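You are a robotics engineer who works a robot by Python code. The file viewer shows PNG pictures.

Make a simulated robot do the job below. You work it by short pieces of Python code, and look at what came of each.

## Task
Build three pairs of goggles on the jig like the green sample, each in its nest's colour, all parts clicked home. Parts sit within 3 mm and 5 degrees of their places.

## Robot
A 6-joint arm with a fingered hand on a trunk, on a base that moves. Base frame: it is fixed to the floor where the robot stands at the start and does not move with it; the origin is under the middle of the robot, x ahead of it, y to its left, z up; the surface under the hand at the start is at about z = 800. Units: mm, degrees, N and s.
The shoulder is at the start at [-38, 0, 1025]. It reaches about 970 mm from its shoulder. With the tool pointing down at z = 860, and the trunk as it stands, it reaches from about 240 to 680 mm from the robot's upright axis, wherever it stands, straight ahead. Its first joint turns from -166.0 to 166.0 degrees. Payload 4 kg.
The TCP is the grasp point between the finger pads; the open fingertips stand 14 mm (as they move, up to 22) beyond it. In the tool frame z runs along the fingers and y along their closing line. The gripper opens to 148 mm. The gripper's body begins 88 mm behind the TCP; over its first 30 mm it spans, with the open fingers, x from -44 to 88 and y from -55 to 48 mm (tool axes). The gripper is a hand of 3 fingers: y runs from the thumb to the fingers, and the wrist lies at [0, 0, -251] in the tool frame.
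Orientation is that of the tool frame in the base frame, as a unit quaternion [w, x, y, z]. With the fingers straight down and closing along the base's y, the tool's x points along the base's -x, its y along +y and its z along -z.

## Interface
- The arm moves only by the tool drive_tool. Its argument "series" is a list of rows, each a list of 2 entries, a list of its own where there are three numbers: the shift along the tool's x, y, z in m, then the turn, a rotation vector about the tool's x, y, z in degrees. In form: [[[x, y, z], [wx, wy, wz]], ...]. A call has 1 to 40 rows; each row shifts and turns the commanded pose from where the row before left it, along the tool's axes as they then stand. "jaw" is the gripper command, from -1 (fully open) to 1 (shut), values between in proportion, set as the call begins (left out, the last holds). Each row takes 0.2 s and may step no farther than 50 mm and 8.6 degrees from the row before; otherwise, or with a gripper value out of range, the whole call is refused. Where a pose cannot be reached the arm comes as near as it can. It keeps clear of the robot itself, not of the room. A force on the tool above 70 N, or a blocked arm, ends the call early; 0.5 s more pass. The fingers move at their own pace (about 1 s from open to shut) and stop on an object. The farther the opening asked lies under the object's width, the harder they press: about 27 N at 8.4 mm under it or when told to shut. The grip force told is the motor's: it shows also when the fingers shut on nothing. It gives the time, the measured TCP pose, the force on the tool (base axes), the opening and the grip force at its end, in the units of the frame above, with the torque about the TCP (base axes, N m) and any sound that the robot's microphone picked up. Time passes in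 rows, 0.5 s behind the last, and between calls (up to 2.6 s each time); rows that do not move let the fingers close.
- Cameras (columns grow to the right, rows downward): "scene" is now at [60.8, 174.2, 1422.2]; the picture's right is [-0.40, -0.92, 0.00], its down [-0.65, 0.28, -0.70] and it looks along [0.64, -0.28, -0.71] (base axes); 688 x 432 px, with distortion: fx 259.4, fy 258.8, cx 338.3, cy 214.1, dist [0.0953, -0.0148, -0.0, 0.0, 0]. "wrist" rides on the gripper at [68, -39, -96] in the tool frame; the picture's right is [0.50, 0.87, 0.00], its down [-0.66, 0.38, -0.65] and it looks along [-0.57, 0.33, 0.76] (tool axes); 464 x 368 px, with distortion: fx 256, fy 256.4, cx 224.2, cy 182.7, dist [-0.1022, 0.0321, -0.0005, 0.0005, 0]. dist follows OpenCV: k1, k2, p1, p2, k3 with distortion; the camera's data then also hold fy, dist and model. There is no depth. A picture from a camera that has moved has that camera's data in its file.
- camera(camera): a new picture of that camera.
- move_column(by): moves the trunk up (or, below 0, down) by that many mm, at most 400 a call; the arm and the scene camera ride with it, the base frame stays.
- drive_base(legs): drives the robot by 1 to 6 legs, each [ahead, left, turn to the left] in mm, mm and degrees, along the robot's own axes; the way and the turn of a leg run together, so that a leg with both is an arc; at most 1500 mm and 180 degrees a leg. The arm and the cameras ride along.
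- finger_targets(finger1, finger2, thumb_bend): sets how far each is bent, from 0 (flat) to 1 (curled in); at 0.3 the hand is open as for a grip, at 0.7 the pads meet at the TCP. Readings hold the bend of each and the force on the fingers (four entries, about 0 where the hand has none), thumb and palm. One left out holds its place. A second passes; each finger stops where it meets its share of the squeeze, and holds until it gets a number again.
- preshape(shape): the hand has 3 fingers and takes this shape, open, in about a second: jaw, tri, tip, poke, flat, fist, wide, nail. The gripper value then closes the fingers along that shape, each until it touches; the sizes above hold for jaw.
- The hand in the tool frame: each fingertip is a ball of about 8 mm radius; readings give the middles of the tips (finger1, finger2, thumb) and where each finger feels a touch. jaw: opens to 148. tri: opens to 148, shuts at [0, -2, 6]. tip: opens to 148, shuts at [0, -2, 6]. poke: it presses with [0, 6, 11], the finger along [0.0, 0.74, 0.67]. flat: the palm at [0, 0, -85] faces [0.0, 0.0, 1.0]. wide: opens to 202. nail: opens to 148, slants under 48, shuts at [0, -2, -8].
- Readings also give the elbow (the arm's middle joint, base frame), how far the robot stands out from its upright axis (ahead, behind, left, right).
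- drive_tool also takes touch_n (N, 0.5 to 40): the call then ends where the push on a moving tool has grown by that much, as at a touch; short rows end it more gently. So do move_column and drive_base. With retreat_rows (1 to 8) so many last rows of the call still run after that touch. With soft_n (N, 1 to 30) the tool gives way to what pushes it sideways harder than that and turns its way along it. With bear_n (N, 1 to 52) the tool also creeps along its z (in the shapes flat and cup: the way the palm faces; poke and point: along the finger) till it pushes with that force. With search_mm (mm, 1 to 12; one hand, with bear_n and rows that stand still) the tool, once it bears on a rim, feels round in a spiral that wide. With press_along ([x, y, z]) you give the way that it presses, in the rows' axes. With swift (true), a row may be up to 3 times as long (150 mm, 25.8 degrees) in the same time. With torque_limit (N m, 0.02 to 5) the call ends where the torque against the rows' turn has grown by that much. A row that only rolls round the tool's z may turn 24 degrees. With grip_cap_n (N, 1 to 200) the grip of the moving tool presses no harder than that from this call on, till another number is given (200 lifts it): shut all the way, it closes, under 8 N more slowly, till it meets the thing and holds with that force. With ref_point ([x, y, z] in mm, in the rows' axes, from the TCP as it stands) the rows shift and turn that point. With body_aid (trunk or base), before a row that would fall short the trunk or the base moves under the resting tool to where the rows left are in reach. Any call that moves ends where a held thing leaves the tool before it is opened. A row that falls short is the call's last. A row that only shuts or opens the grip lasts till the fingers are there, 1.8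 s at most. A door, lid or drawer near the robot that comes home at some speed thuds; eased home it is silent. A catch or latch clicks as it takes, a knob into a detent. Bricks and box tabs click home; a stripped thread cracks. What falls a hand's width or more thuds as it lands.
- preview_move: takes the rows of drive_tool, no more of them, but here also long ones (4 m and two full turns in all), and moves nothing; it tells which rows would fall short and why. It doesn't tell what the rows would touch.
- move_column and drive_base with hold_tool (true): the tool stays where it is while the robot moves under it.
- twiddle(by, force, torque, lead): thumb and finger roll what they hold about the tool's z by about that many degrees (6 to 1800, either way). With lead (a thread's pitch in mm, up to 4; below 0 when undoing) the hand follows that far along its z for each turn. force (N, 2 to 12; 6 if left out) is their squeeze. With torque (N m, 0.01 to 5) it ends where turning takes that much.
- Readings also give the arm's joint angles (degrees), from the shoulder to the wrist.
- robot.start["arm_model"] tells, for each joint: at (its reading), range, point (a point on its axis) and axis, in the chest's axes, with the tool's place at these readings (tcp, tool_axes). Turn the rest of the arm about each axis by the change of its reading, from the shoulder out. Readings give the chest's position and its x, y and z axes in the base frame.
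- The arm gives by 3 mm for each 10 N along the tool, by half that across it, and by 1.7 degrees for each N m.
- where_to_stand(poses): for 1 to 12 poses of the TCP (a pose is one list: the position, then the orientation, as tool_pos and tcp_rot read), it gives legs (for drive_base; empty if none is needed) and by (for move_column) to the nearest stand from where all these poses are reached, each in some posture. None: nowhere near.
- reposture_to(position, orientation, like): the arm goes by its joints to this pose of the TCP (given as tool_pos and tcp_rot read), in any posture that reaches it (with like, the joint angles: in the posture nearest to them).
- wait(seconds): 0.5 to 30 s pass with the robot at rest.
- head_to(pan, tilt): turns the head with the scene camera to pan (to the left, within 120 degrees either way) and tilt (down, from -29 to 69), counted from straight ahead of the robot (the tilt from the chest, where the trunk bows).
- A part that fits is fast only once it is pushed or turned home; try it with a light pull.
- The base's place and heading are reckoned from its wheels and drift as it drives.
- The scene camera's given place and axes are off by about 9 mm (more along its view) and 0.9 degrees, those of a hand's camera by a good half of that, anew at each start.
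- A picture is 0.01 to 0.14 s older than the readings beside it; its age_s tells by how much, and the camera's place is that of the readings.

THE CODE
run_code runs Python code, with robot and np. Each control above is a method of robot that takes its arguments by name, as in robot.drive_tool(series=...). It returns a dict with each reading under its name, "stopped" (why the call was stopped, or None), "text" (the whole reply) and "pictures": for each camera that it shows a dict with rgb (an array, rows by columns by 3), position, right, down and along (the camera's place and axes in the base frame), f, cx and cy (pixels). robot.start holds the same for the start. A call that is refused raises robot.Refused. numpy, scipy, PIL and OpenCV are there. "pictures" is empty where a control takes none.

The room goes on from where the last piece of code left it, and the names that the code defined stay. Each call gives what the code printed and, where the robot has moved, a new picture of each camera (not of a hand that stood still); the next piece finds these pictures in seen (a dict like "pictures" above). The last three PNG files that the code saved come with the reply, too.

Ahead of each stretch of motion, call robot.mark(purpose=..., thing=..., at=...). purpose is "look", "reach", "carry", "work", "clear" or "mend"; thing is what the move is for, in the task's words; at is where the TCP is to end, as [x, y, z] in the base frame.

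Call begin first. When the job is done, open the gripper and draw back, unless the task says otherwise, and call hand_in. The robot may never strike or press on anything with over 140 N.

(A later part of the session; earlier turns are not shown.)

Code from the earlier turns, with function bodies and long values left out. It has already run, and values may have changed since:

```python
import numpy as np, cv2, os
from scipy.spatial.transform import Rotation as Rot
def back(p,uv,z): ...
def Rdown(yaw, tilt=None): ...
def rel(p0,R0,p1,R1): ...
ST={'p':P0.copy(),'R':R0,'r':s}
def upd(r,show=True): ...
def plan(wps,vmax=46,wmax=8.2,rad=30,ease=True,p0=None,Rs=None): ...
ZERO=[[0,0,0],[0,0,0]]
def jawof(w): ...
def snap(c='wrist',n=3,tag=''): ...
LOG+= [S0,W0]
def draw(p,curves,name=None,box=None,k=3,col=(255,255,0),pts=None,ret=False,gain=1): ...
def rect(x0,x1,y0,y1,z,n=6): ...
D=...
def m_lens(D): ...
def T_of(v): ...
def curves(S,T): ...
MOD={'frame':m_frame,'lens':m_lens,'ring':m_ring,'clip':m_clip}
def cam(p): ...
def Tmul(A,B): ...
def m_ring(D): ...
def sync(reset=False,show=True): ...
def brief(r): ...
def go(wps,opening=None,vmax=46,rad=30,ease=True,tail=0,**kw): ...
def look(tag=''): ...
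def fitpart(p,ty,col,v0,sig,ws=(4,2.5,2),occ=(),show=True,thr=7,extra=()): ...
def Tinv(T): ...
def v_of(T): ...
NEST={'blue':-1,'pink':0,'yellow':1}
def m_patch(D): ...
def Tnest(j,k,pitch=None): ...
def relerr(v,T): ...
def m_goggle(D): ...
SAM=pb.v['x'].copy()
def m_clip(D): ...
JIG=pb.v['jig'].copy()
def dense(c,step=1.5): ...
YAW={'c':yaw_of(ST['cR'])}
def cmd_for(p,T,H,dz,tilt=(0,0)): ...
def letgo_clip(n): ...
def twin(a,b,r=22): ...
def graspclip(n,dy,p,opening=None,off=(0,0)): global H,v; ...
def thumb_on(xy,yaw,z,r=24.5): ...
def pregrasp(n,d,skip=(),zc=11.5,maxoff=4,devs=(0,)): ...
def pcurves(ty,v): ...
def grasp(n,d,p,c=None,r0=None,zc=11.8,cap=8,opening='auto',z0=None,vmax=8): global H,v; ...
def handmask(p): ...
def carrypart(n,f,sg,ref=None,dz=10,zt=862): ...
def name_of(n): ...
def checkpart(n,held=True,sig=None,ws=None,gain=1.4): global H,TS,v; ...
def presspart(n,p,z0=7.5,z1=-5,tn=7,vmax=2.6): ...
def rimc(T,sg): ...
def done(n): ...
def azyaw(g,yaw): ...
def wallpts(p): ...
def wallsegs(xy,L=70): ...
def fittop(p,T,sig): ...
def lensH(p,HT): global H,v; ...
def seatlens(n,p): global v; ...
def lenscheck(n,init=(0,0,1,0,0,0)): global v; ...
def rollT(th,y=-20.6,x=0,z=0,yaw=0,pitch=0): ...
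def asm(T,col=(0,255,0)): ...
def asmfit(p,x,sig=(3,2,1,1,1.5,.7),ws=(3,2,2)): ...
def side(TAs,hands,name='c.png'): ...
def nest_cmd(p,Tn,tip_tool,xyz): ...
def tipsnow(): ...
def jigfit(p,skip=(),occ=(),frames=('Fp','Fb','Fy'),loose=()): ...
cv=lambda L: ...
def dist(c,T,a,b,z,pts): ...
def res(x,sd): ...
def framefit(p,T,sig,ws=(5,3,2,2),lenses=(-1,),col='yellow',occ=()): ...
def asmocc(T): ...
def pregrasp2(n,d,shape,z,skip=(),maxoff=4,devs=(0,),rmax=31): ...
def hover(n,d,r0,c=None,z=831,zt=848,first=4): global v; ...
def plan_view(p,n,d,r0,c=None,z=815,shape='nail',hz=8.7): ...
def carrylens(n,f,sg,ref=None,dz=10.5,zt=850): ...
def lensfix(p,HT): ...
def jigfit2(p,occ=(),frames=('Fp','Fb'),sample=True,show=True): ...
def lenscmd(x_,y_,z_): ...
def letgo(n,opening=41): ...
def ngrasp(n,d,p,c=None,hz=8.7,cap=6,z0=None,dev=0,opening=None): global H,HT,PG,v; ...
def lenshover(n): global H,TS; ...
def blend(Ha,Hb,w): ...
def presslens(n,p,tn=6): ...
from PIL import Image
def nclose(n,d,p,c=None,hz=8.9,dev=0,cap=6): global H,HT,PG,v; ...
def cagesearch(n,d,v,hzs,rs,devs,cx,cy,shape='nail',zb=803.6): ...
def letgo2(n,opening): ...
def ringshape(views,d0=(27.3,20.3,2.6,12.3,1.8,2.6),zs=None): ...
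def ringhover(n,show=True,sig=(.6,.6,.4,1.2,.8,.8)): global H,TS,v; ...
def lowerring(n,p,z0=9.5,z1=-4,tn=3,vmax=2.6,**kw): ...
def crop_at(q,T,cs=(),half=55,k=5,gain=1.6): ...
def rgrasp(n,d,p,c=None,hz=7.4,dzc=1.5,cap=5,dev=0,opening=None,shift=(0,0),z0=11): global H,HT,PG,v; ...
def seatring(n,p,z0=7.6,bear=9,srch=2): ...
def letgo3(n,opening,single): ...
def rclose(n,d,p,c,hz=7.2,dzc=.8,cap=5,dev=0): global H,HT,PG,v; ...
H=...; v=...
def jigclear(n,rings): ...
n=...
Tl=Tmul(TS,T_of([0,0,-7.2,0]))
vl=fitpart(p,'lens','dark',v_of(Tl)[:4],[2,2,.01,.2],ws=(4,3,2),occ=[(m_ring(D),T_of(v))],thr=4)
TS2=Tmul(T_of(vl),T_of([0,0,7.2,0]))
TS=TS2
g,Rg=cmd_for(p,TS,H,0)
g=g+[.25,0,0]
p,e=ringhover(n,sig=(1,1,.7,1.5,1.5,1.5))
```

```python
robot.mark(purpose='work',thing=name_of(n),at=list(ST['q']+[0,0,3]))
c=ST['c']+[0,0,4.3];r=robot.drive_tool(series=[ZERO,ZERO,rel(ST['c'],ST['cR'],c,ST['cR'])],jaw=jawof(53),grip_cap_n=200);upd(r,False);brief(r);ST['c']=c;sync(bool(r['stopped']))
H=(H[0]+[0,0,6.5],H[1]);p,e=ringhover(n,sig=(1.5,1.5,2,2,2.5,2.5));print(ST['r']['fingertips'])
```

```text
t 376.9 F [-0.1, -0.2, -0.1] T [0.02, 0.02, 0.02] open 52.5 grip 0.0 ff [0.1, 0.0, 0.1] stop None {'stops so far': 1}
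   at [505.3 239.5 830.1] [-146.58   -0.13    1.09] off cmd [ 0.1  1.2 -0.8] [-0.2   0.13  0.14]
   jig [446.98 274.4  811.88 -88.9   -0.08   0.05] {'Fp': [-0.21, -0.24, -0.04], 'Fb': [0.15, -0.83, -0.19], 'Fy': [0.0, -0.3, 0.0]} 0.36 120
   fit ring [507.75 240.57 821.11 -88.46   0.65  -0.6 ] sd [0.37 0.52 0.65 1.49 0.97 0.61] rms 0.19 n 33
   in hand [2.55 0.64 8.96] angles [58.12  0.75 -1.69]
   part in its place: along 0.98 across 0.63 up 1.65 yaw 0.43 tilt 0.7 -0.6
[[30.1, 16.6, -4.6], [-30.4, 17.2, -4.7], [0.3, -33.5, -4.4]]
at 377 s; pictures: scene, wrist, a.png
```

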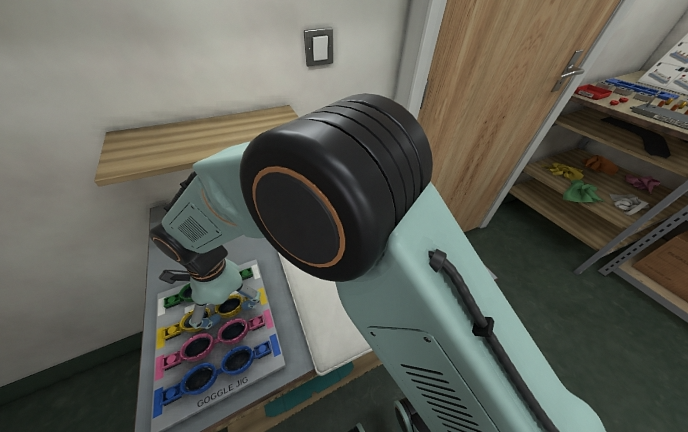

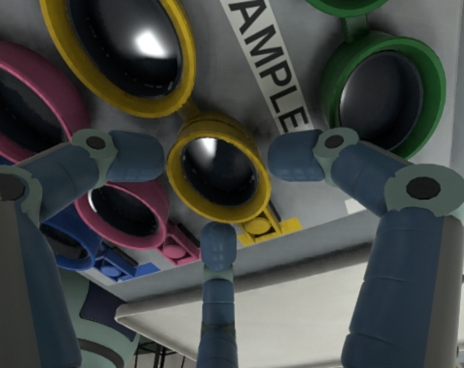

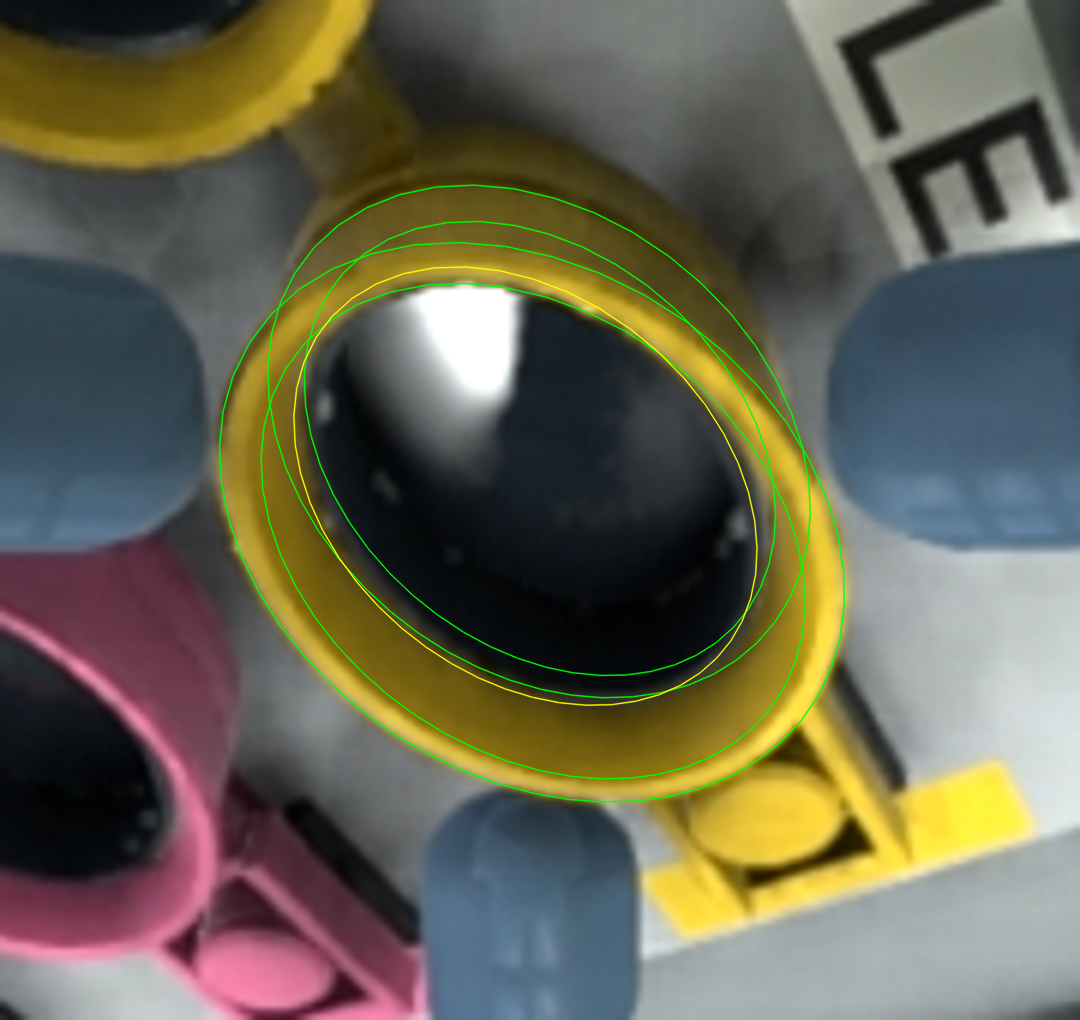

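```python
c=ST['c']+[0,0,-.8];r=go([(c,ST['cR'])],vmax=.4,ease=False,opening=0,grip_cap_n=5,tail=2);print(r.get('heard'))
if r['finger_force']>2 and r['opening']>40:
    r=go([(c+[0,0,-6],ST['cR'])],vmax=1.6,ease=False,touch_n=8);print('HEARD',r.get('heard'))
p,e=ringhover(n,sig=(1.5,1.5,2,2,2.5,2.5));print(ST['r']['fingertips'])
```

```text
t 378.2 F [1.5, -1.3, 0.7] T [0.0, -0.01, -0.01] open 44.7 grip 5.3 ff [4.8, 3.7, 3.0] stop None {'mean force': [0.14, -0.86, 1.23], 'touch': [[20.6, 11.2, -2.7], [-17.0, 12.5, -3.6], [2.3, -26.5, -3.9]], 'stops so far': 1}
   at [503.7 239.  830.3] [-146.63   -0.15    1.17] off cmd [-1.5  0.7  0.3] [-0.25  0.11  0.22]
None
t 379.7 F [-1.1, -0.1, 3.2] T [-0.02, -0.05, -0.02] open 45.1 grip 5.3 ff [6.6, 4.1, 3.6] stop stopped in row 4: the force on the tool changed by as much as was asked; the commanded pose now lies on the row's line, as far along as the tool got {'touch': [[21.1, 9.9, -3.5], [-18.0, 13.5, -4.0], [3.5, -26.1, -2.7]], 'heard': 'snap', 'stops so far': 1}
   at [505.2 239.7 827. ] [-146.67   -0.      1.19] off cmd [0. 0. 0.] [0. 0. 0.]
HEARD snap
   jig [446.43 274.87 810.92 -88.87  -0.01   0.18] {'Fp': [0.1, -0.1, 0.0], 'Fb': [0.12, -0.78, -0.2], 'Fy': [0.24, -0.71, 0.08]} 0.42 110
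   fit ring [507.26 242.   818.67 -88.01  -0.31  -0.42] sd [0.38 0.54 0.66 1.51 1.01 0.73] rms 0.15 n 21
   in hand [ 2.91 -0.68  8.34] angles [58.67 -0.34 -1.61]
   part in its place: along -0.20 across 1.05 up 0.17 yaw 0.78 tilt -0.3 -0.6
[[25.1, 14.9, -8.3], [-23.6, 12.7, -9.0], [-0.1, -31.2, -8.2]]
at 380 s; pictures: scene, wrist, a.png
```

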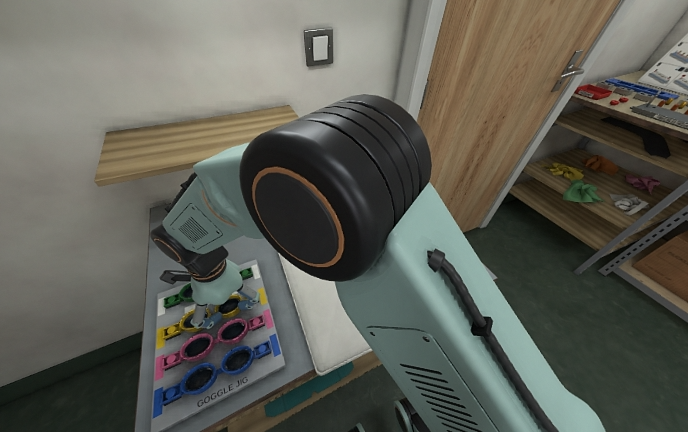

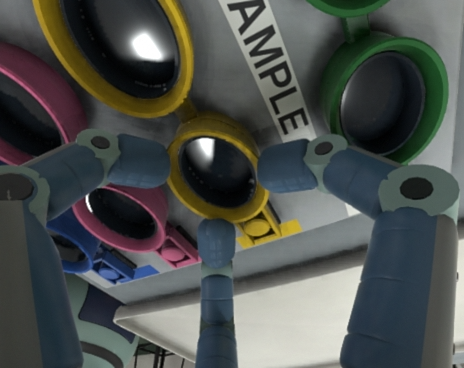

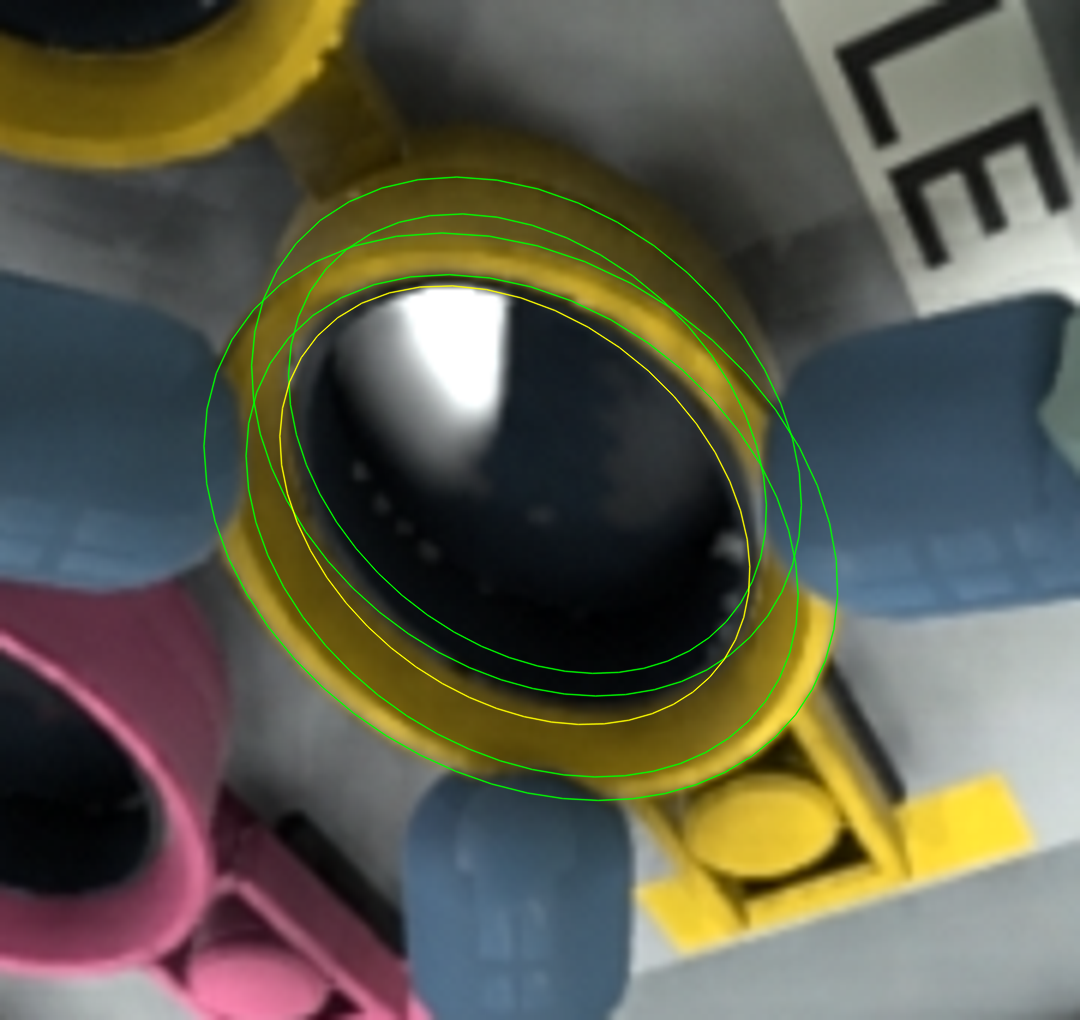

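```python
r=letgo2('Y1',52)
if max(r['finger forces'])<1:
    c=ST['c'].copy();r=go([(c+[0,0,12],ST['cR']),(c+[-6,-10,42],Rdown(-143))],vmax=16,rad=6);pin_=look()
    TILP=Rot.from_euler('y',-1.6,degrees=True);Rp=TILP*Rdown(-90);gp=np.array([361.,-60.5,850.])
    robot.mark(purpose='reach',thing='parts tray',at=[361,-60.5,821])
    w=[(np.array([440,110,880.]),Rdown(-120)),(np.array([372,-40,872.]),Rdown(-93)),(gp,Rp)]
    print(robot.preview_move(series=plan(w+[(gp+[0,0,-29],Rp),(gp+[150,0,-29],Rp)],p0=ST['c'],Rs=ST['cR']))['text'])
    r=go(w,opening=148,rad=40);YAW['c']=-90;print(r['fingertips']);p=look()
```

```text
t 380.6 F [-0.2, 0.2, -0.2] T [-0.01, 0.03, -0.03] open 47.5 grip 0.2 ff [0.1, 0.0, 0.0] stop None {'stops so far': 1}
   at [503.9 239.8 828. ] [-146.6    -0.08    1.1 ] off cmd [-1.3  0.1 -0. ] [ 0.07 -0.08 -0.09]
t 381.9 F [0.5, 0.2, 0.8] T [-0.01, 0.01, 0.0] open 51.3 grip 0.1 ff [0.0, 0.0, 0.0] stop None {'stops so far': 1}
   at [499.5 228.9 869.9] [-142.84   -0.24   -0.22] off cmd [ 0.3 -0.8 -0.1] [ 0.16 -0.24 -0.22]
every row is in reach
fingertips at the last pose, as now bent (base frame): [[529.0, -32.0, 829.0], [530.0, -90.0, 829.0], [480.0, -62.0, 827.0]]
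t 384.1 F [0.0, 0.3, 0.4] T [-0.02, -0.02, 0.0] open 147.1 grip 0.0 ff [0.0, 0.0, 0.0] stop None {'stops so far': 1}
   at [362.3 -61.9 851.6] [-89.81   1.4   -0.09] off cmd [ 1.3 -1.4  1.6] [ 0.19 -0.2  -0.09]
[[70.9, 40.9, 5.5], [-70.8, 41.7, 6.5], [0.1, -82.2, 5.6]]
at 384 s; pictures: scene, wrist
```

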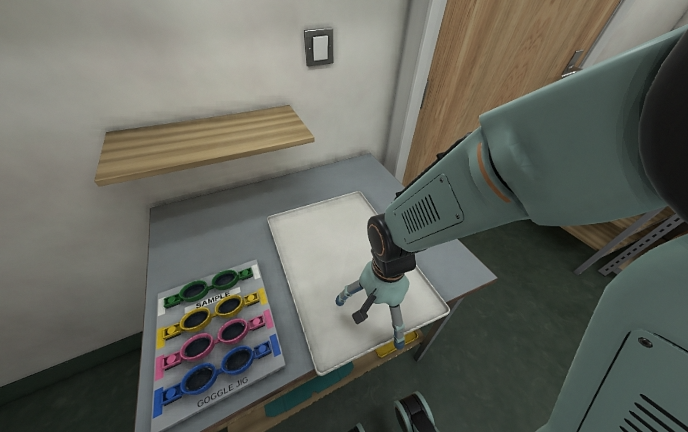

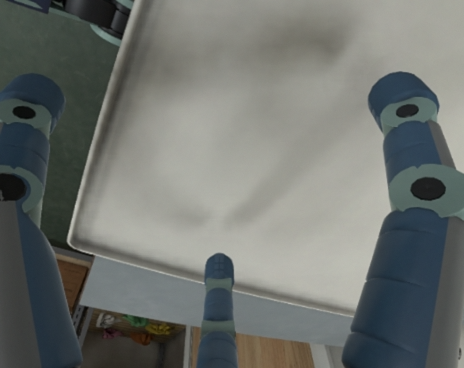

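```python
ps=snap('scene',5)
def rimline(dx=0,dy=0,a=0):
    P=rect(296,767,-224.5,106,815);P=np.vstack([dense(P),dense(P)[:1]]);c=np.array([531.5,-59.3,0]);return [Rot.from_euler('z',a,degrees=True).apply(P-c)+c+[dx,dy,0]]
A=draw(cam(ps),rimline(),box=(240,140,480,390),k=3,ret=True,col=(255,0,0))
print([(q['id'],q['tag']) for q in LOG if q['cam']=='scene'][:10])
B=draw(cam(LOG[13]),rimline(141),box=(240,140,480,390),k=3,ret=True,col=(255,0,0))
Image.fromarray(np.hstack([A,B])).save('a.png')
draw(cam(p),rimline(),'b.png',k=2,col=(255,0,0))
```

```text
[(0, 'start'), (3, ''), (5, ''), (7, ''), (9, ''), (11, ''), (13, ''), (25, ''), (43, ''), (80, '')]
at 384 s; pictures: a.png, b.png
```

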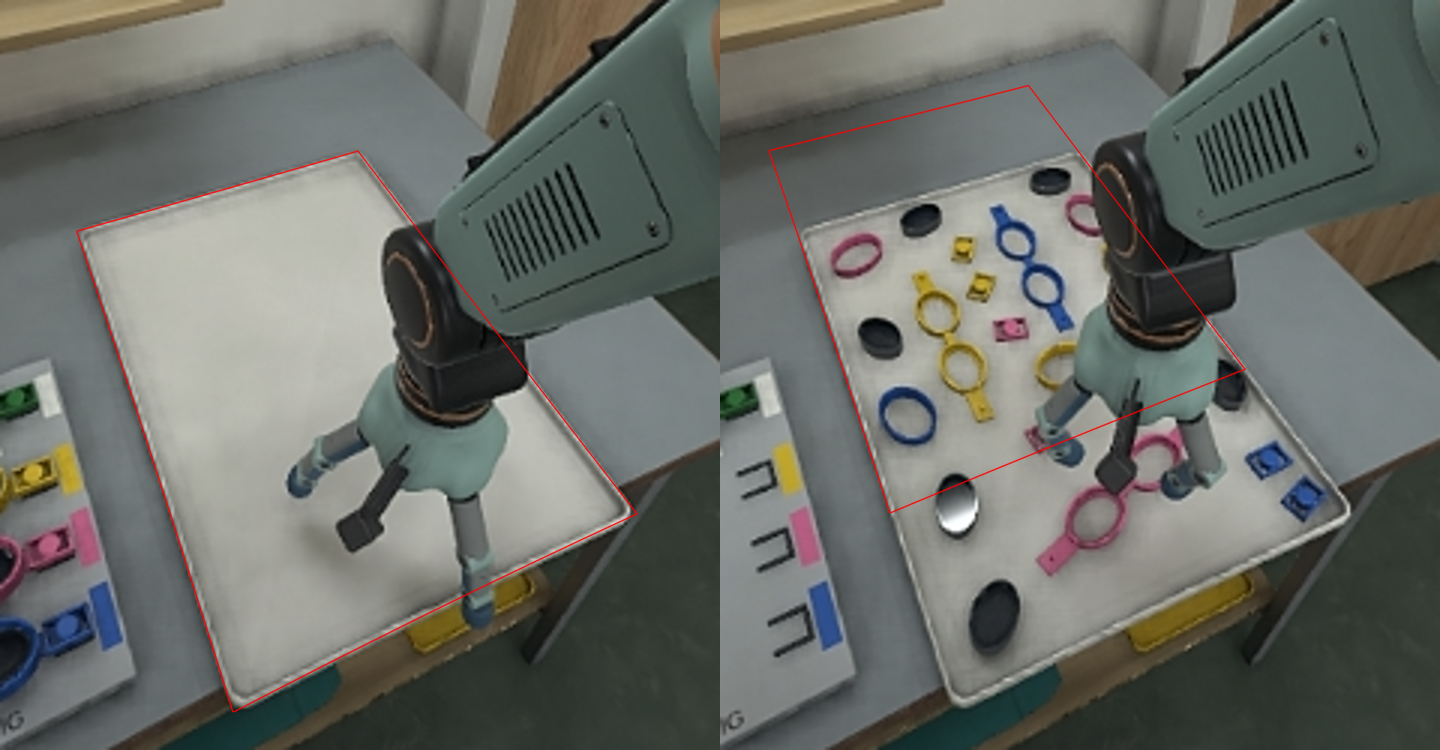

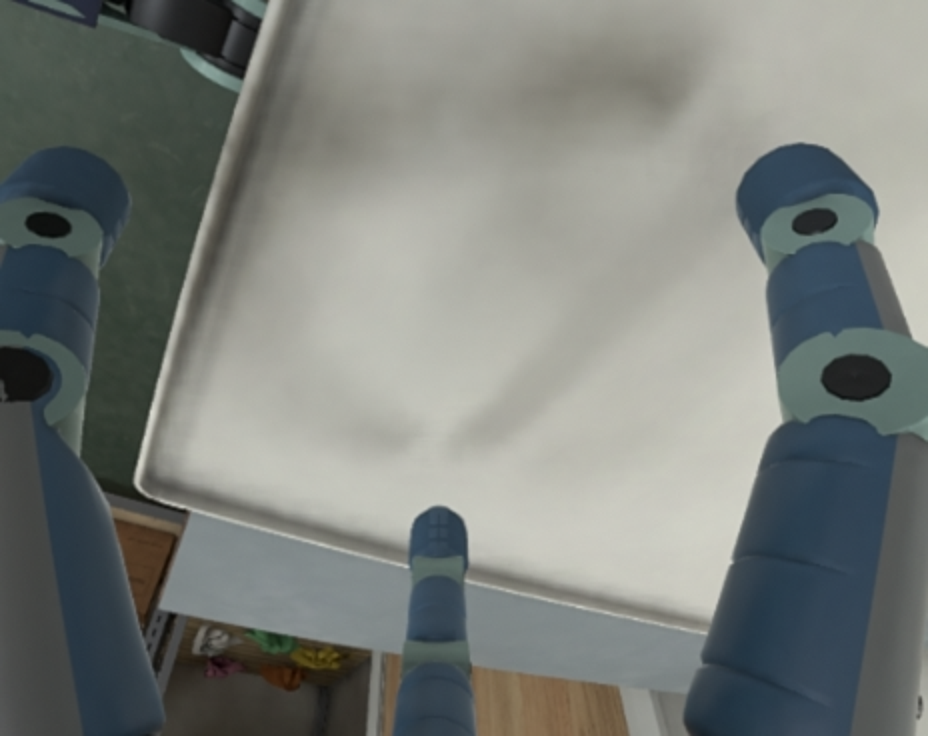

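```python
ims=[draw(cam(LOG[i]),rimline(141),box=(240,130,440,300),k=3,ret=True,col=(255,0,0)) for i in(0,3,5,7)]
Image.fromarray(np.vstack([np.hstack(ims[:2]),np.hstack(ims[2:])])).save('a.png')
print(back(cam(p),[(133.5,0),(114.5,65),(96,135),(74,215),(100,256.5),(175,276),(300,304.5)],814).round(1))
```

```text
[[ 297.   -17.5  814. ]
 [ 297.4  -48.1  814. ]
 [ 298.3  -93.   814. ]
 [ 297.6 -175.9  814. ]
 [ 328.2 -227.3  814. ]
 [ 404.4 -226.5  814. ]
 [ 575.3 -224.7  814. ]]
at 384 s; pictures: a.png
```

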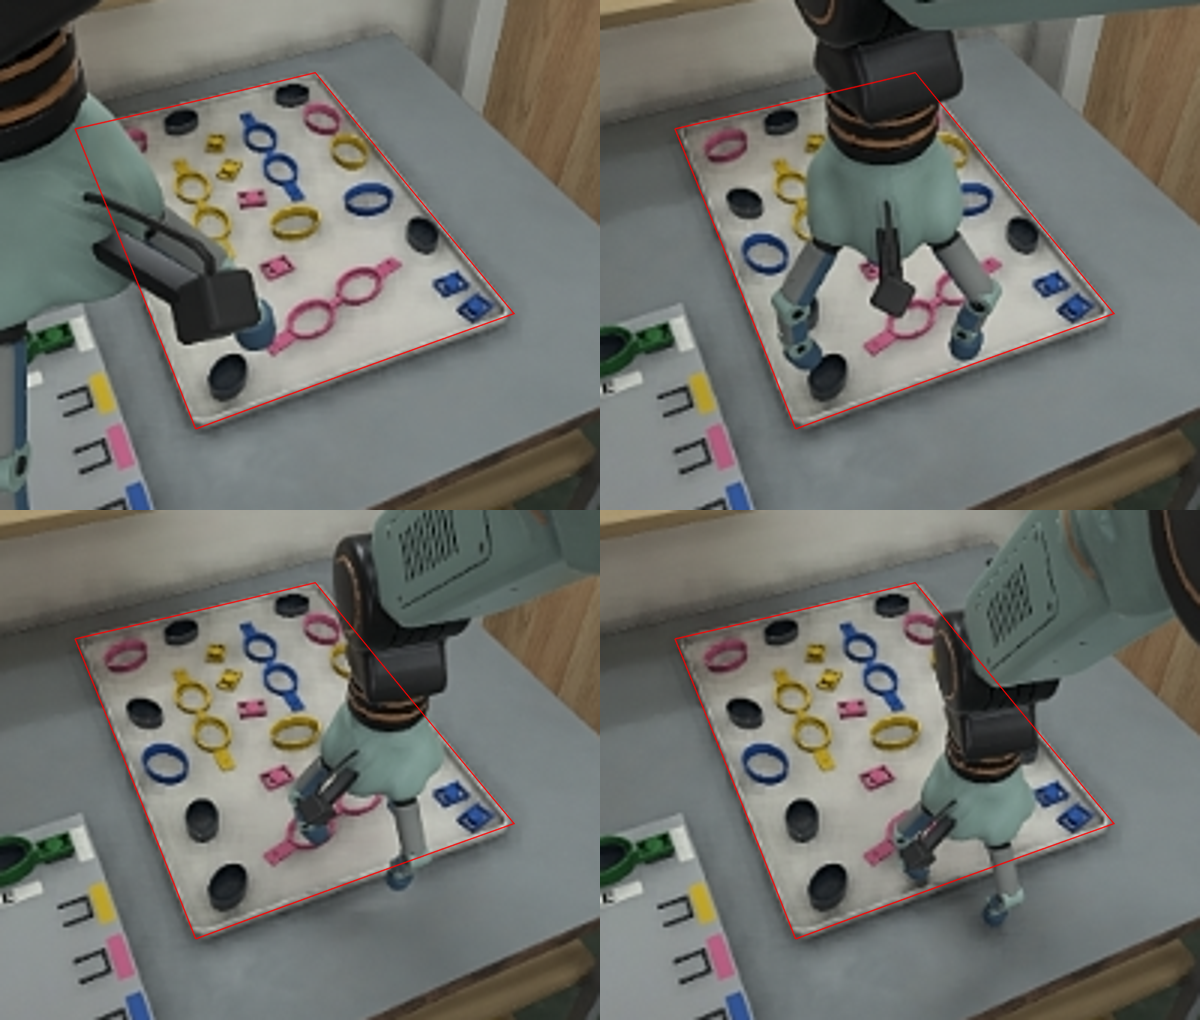

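```python
g1=np.array([361,-60.5,821.5]);g2=g1+[149,0,0]
r=go([(g1,Rp)],vmax=12)
if not r['stopped'] and max(r['finger forces'])<1:
    robot.mark(purpose='work',thing='parts tray',at=list(g2))
    r=go([(g1+[10,0,0],Rp),(g2,Rp)],vmax=14,rad=2)
    ps=snap('scene',5);draw(cam(ps),rimline(141),'a.png',box=(220,120,480,390),k=4,col=(255,0,0))
```

```text
t 385.3 F [-0.2, 0.7, -0.6] T [0.05, -0.02, 0.02] open 147.1 grip 0.1 ff [0.0, 0.0, 0.0] stop None {'stops so far': 1}
   at [362.1 -62.3 822.3] [-89.75   1.34  -0.3 ] off cmd [ 1.1 -1.8  0.8] [ 0.25 -0.26 -0.3 ]
t 388.3 F [-0.6, -0.3, 0.9] T [-0.01, 0.01, 0.01] open 147.0 grip 0.1 ff [0.0, 0.0, 1.1] stop None {'touch': [None, None, [0.0, -73.8, 4.8]], 'stops so far': 1}
   at [511.1 -60.5 822.5] [-89.83   1.33  -0.21] off cmd [ 1.1 -0.   1. ] [ 0.17 -0.27 -0.21]
at 388 s; pictures: scene, wrist, a.png
```

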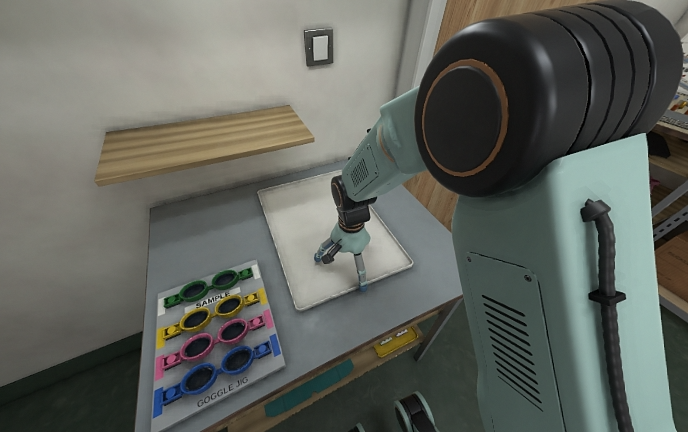

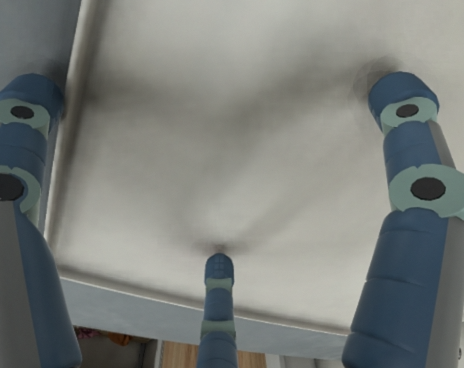

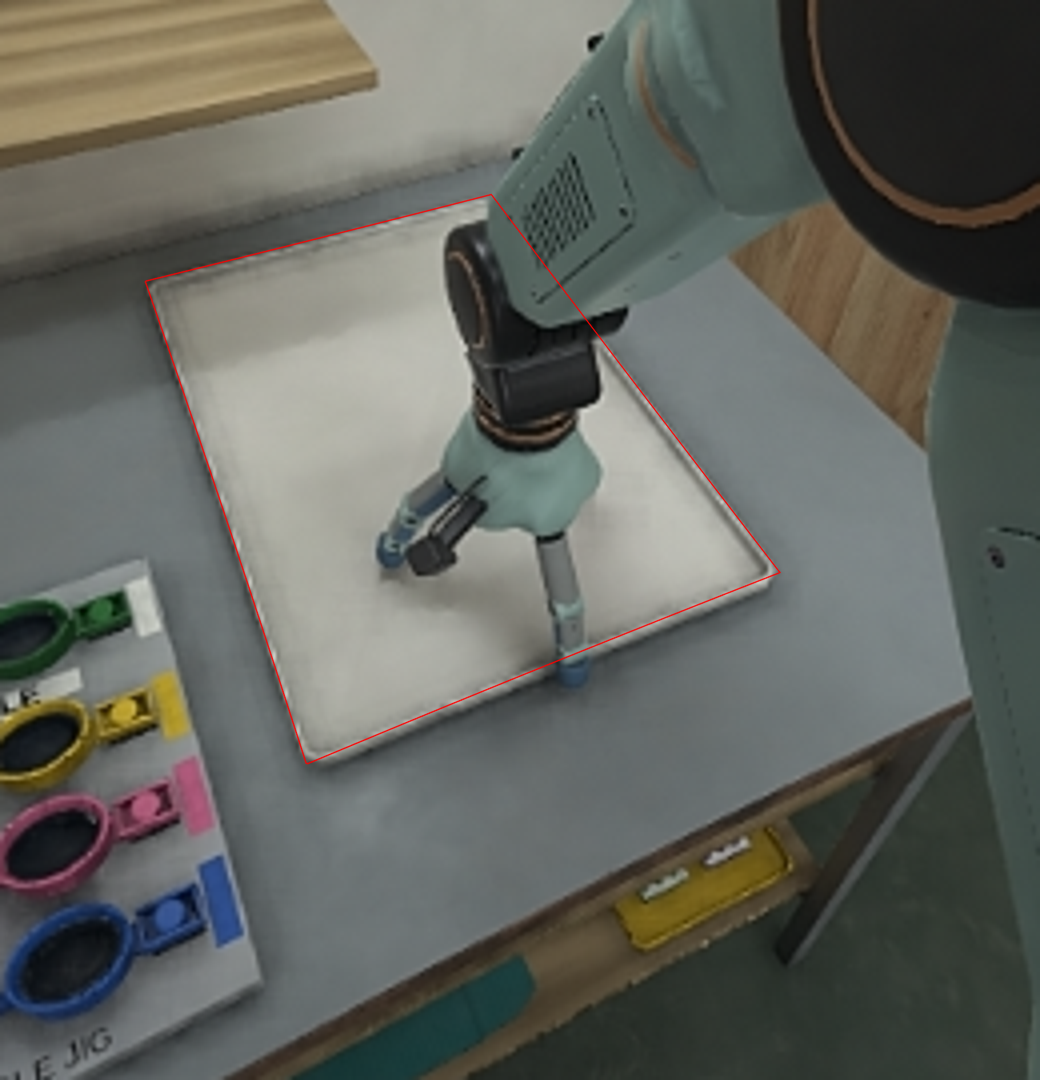

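```python
robot.mark(purpose='clear',thing='parts tray',at=[450,-70,960])
r=go([(g2+[-8,0,3],Rp),(g2+[-18,0,45],Rp),(np.array([450,-70,960.]),Rdown(-90))],vmax=36,rad=14)
ps=snap('scene',8);draw(cam(ps),[],'a.png',box=(140,250,300,432),k=6,gain=1.4)
draw(cam(pin_),[],'b.png',k=2,gain=1.4)
```

```text
t 390.0 F [0.2, 0.7, 0.1] T [0.03, 0.0, -0.01] open 147.1 grip 0.1 ff [0.0, 0.0, 0.0] stop None {'stops so far': 1}
   at [451.6 -69.2 960.8] [-89.77   0.05  -0.24] off cmd [1.6 0.8 0.8] [ 0.23  0.05 -0.24]
at 390 s; pictures: scene, wrist, a.png, b.png
```

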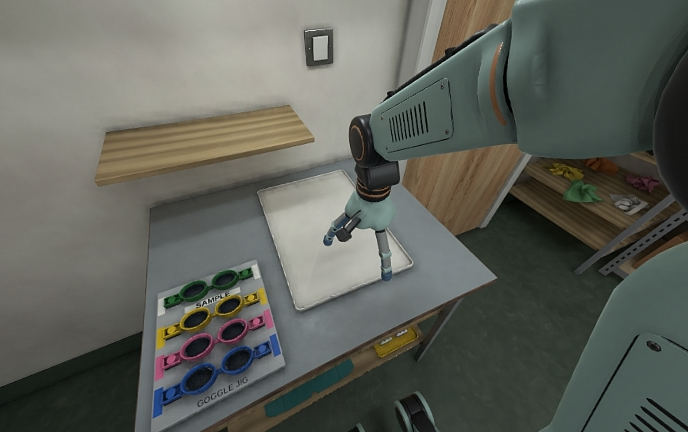

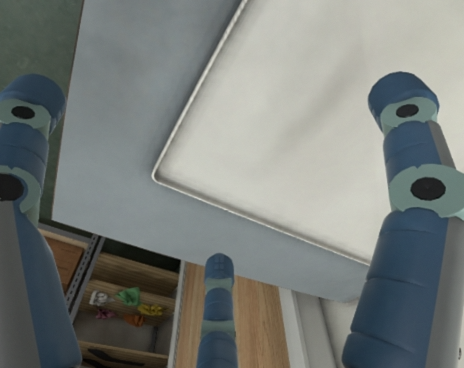

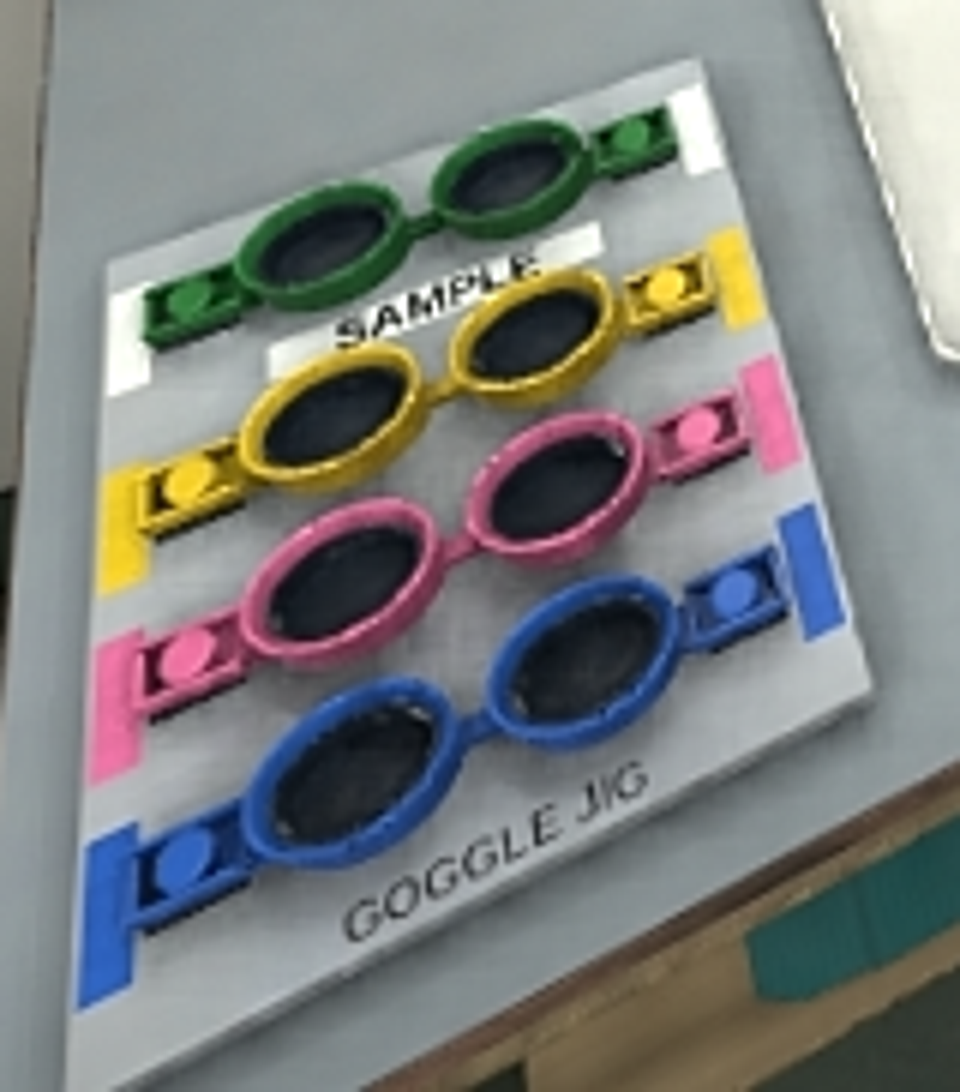

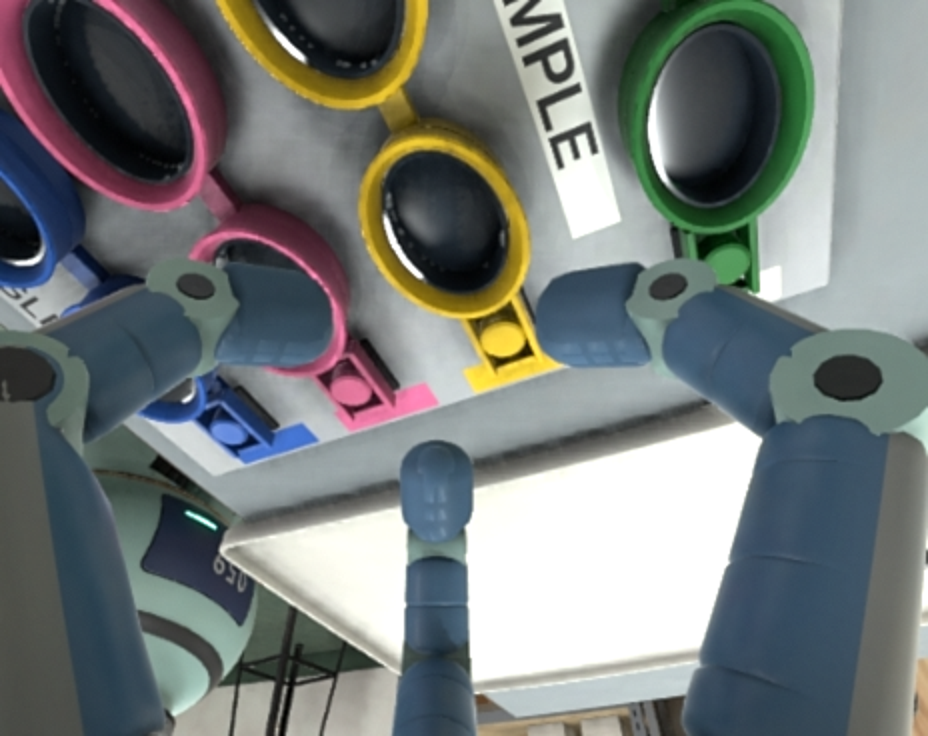

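```python
D['rz']=7.8
def gog(D): return m_goggle(D)+[[c+[s_*80.8,0,4.4] for c in so] for s_ in(-1,1) for so in m_clip(D)]
MOD['gog']=gog
for tag,q in(('scene',ps),('wrist',pin_)):
    out={}
    for col in('green','yellow','pink','blue'):
        T0=Tmul(T_of(JIG),T_of(SAM)) if col=='green' else Tnest(JIG,NEST[col])
        occ=[] if col=='green' else [(m_patch(D),T0)]
        occ+=[(m_clip(D),Tmul(T0,T_of([s_*80.8,0,4.4,0]))) for s_ in(-1,1)]
        occ+=[(m_goggle(D),Tnest(JIG,NEST[c2])) for c2 in NEST if c2!=col and tag=='wrist' and NEST[c2]>NEST.get(col,5)]
        vv=fitpart(q,'goggle',col,np.r_[v_of(T0)[:4],0,0],[3,3,.6 if tag=='scene' else 2,2,.3 if tag=='scene' else 2,.3 if tag=='scene' else 2],ws=(3,2,1.5) if tag=='scene' else (5,3,2),occ=occ,show=False,thr=5)
        out[col]=v_of(Tmul(Tinv(T0),T_of(vv)));print(tag,col,'along, across, up, yaw, tilts',out[col].round(1))
cs=[]
for col in NEST: cs+=curves(m_goggle(D)[-4:-2],Tnest(JIG,NEST[col]))
cs+=curves(m_goggle(D)[-4:-2],Tmul(T_of(JIG),T_of(SAM)))
draw(cam(pin_),[c for i,c in enumerate(cs) if i%4==1],'a.png',box=(0,0,464,260),k=3,gain=1.3,col=(255,255,255))
```

```text
scene green along, across, up, yaw, tilts [ 0.5  0.5 -0.1 -0.3 -0.  -0. ]
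scene yellow along, across, up, yaw, tilts [ 0.3  0.8 -0.2 -0.1 -0.  -0. ]
scene pink along, across, up, yaw, tilts [-0.3 -0.3 -0.2 -0.1  0.  -0. ]
scene blue along, across, up, yaw, tilts [-0.5 -0.6 -0.3  0.1  0.1 -0. ]
wrist green along, across, up, yaw, tilts [ 0.8 -0.3 -0.3  1.5 -0.1 -0.2]
wrist yellow along, across, up, yaw, tilts [ 0.5  0.7 -0.2  0.  -0.9 -0.2]
wrist pink along, across, up, yaw, tilts [ 0.2  0.3  1.6 -0.1 -2.   0.2]
wrist blue along, across, up, yaw, tilts [ 0.4  0.7  1.5  0.  -0.9 -0.4]
at 390 s; pictures: a.png
```

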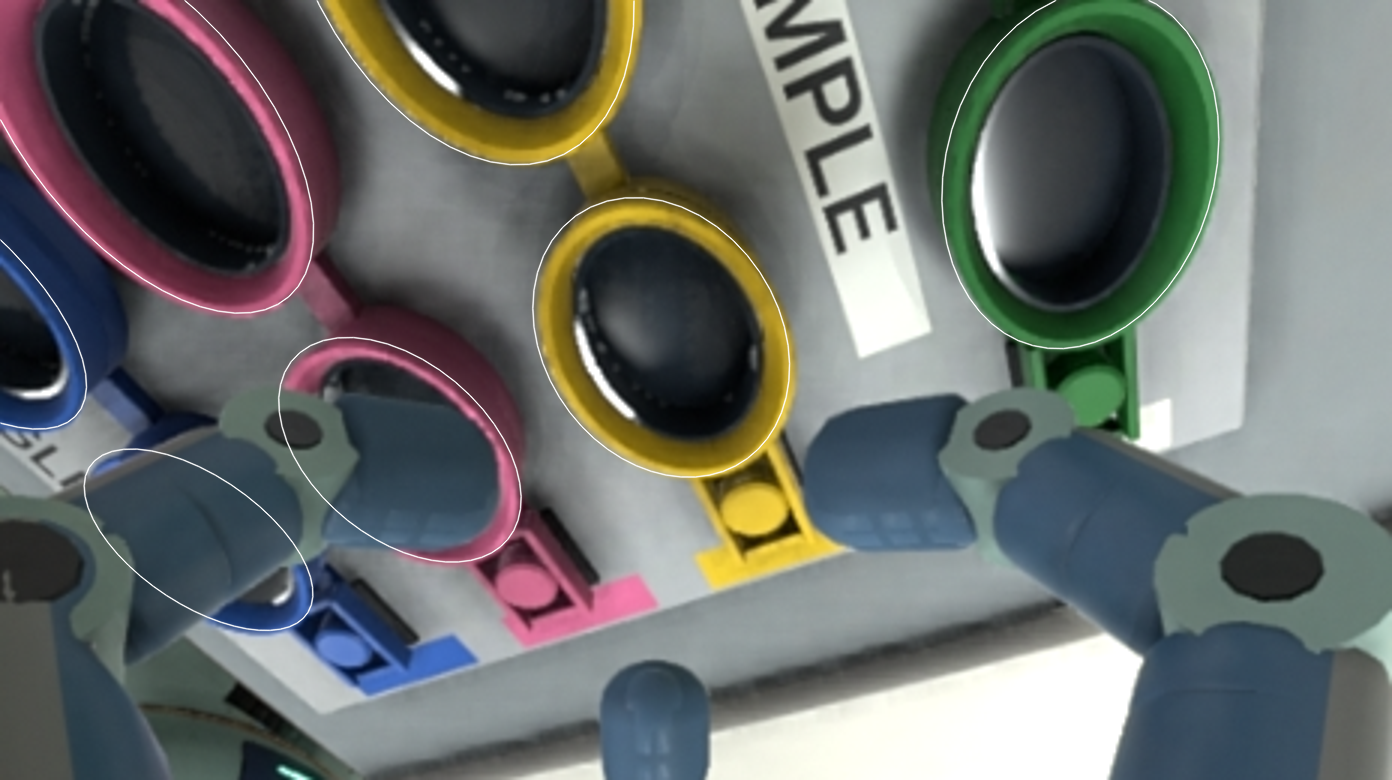

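Request:
hand_in()

```text
Handed in.
```

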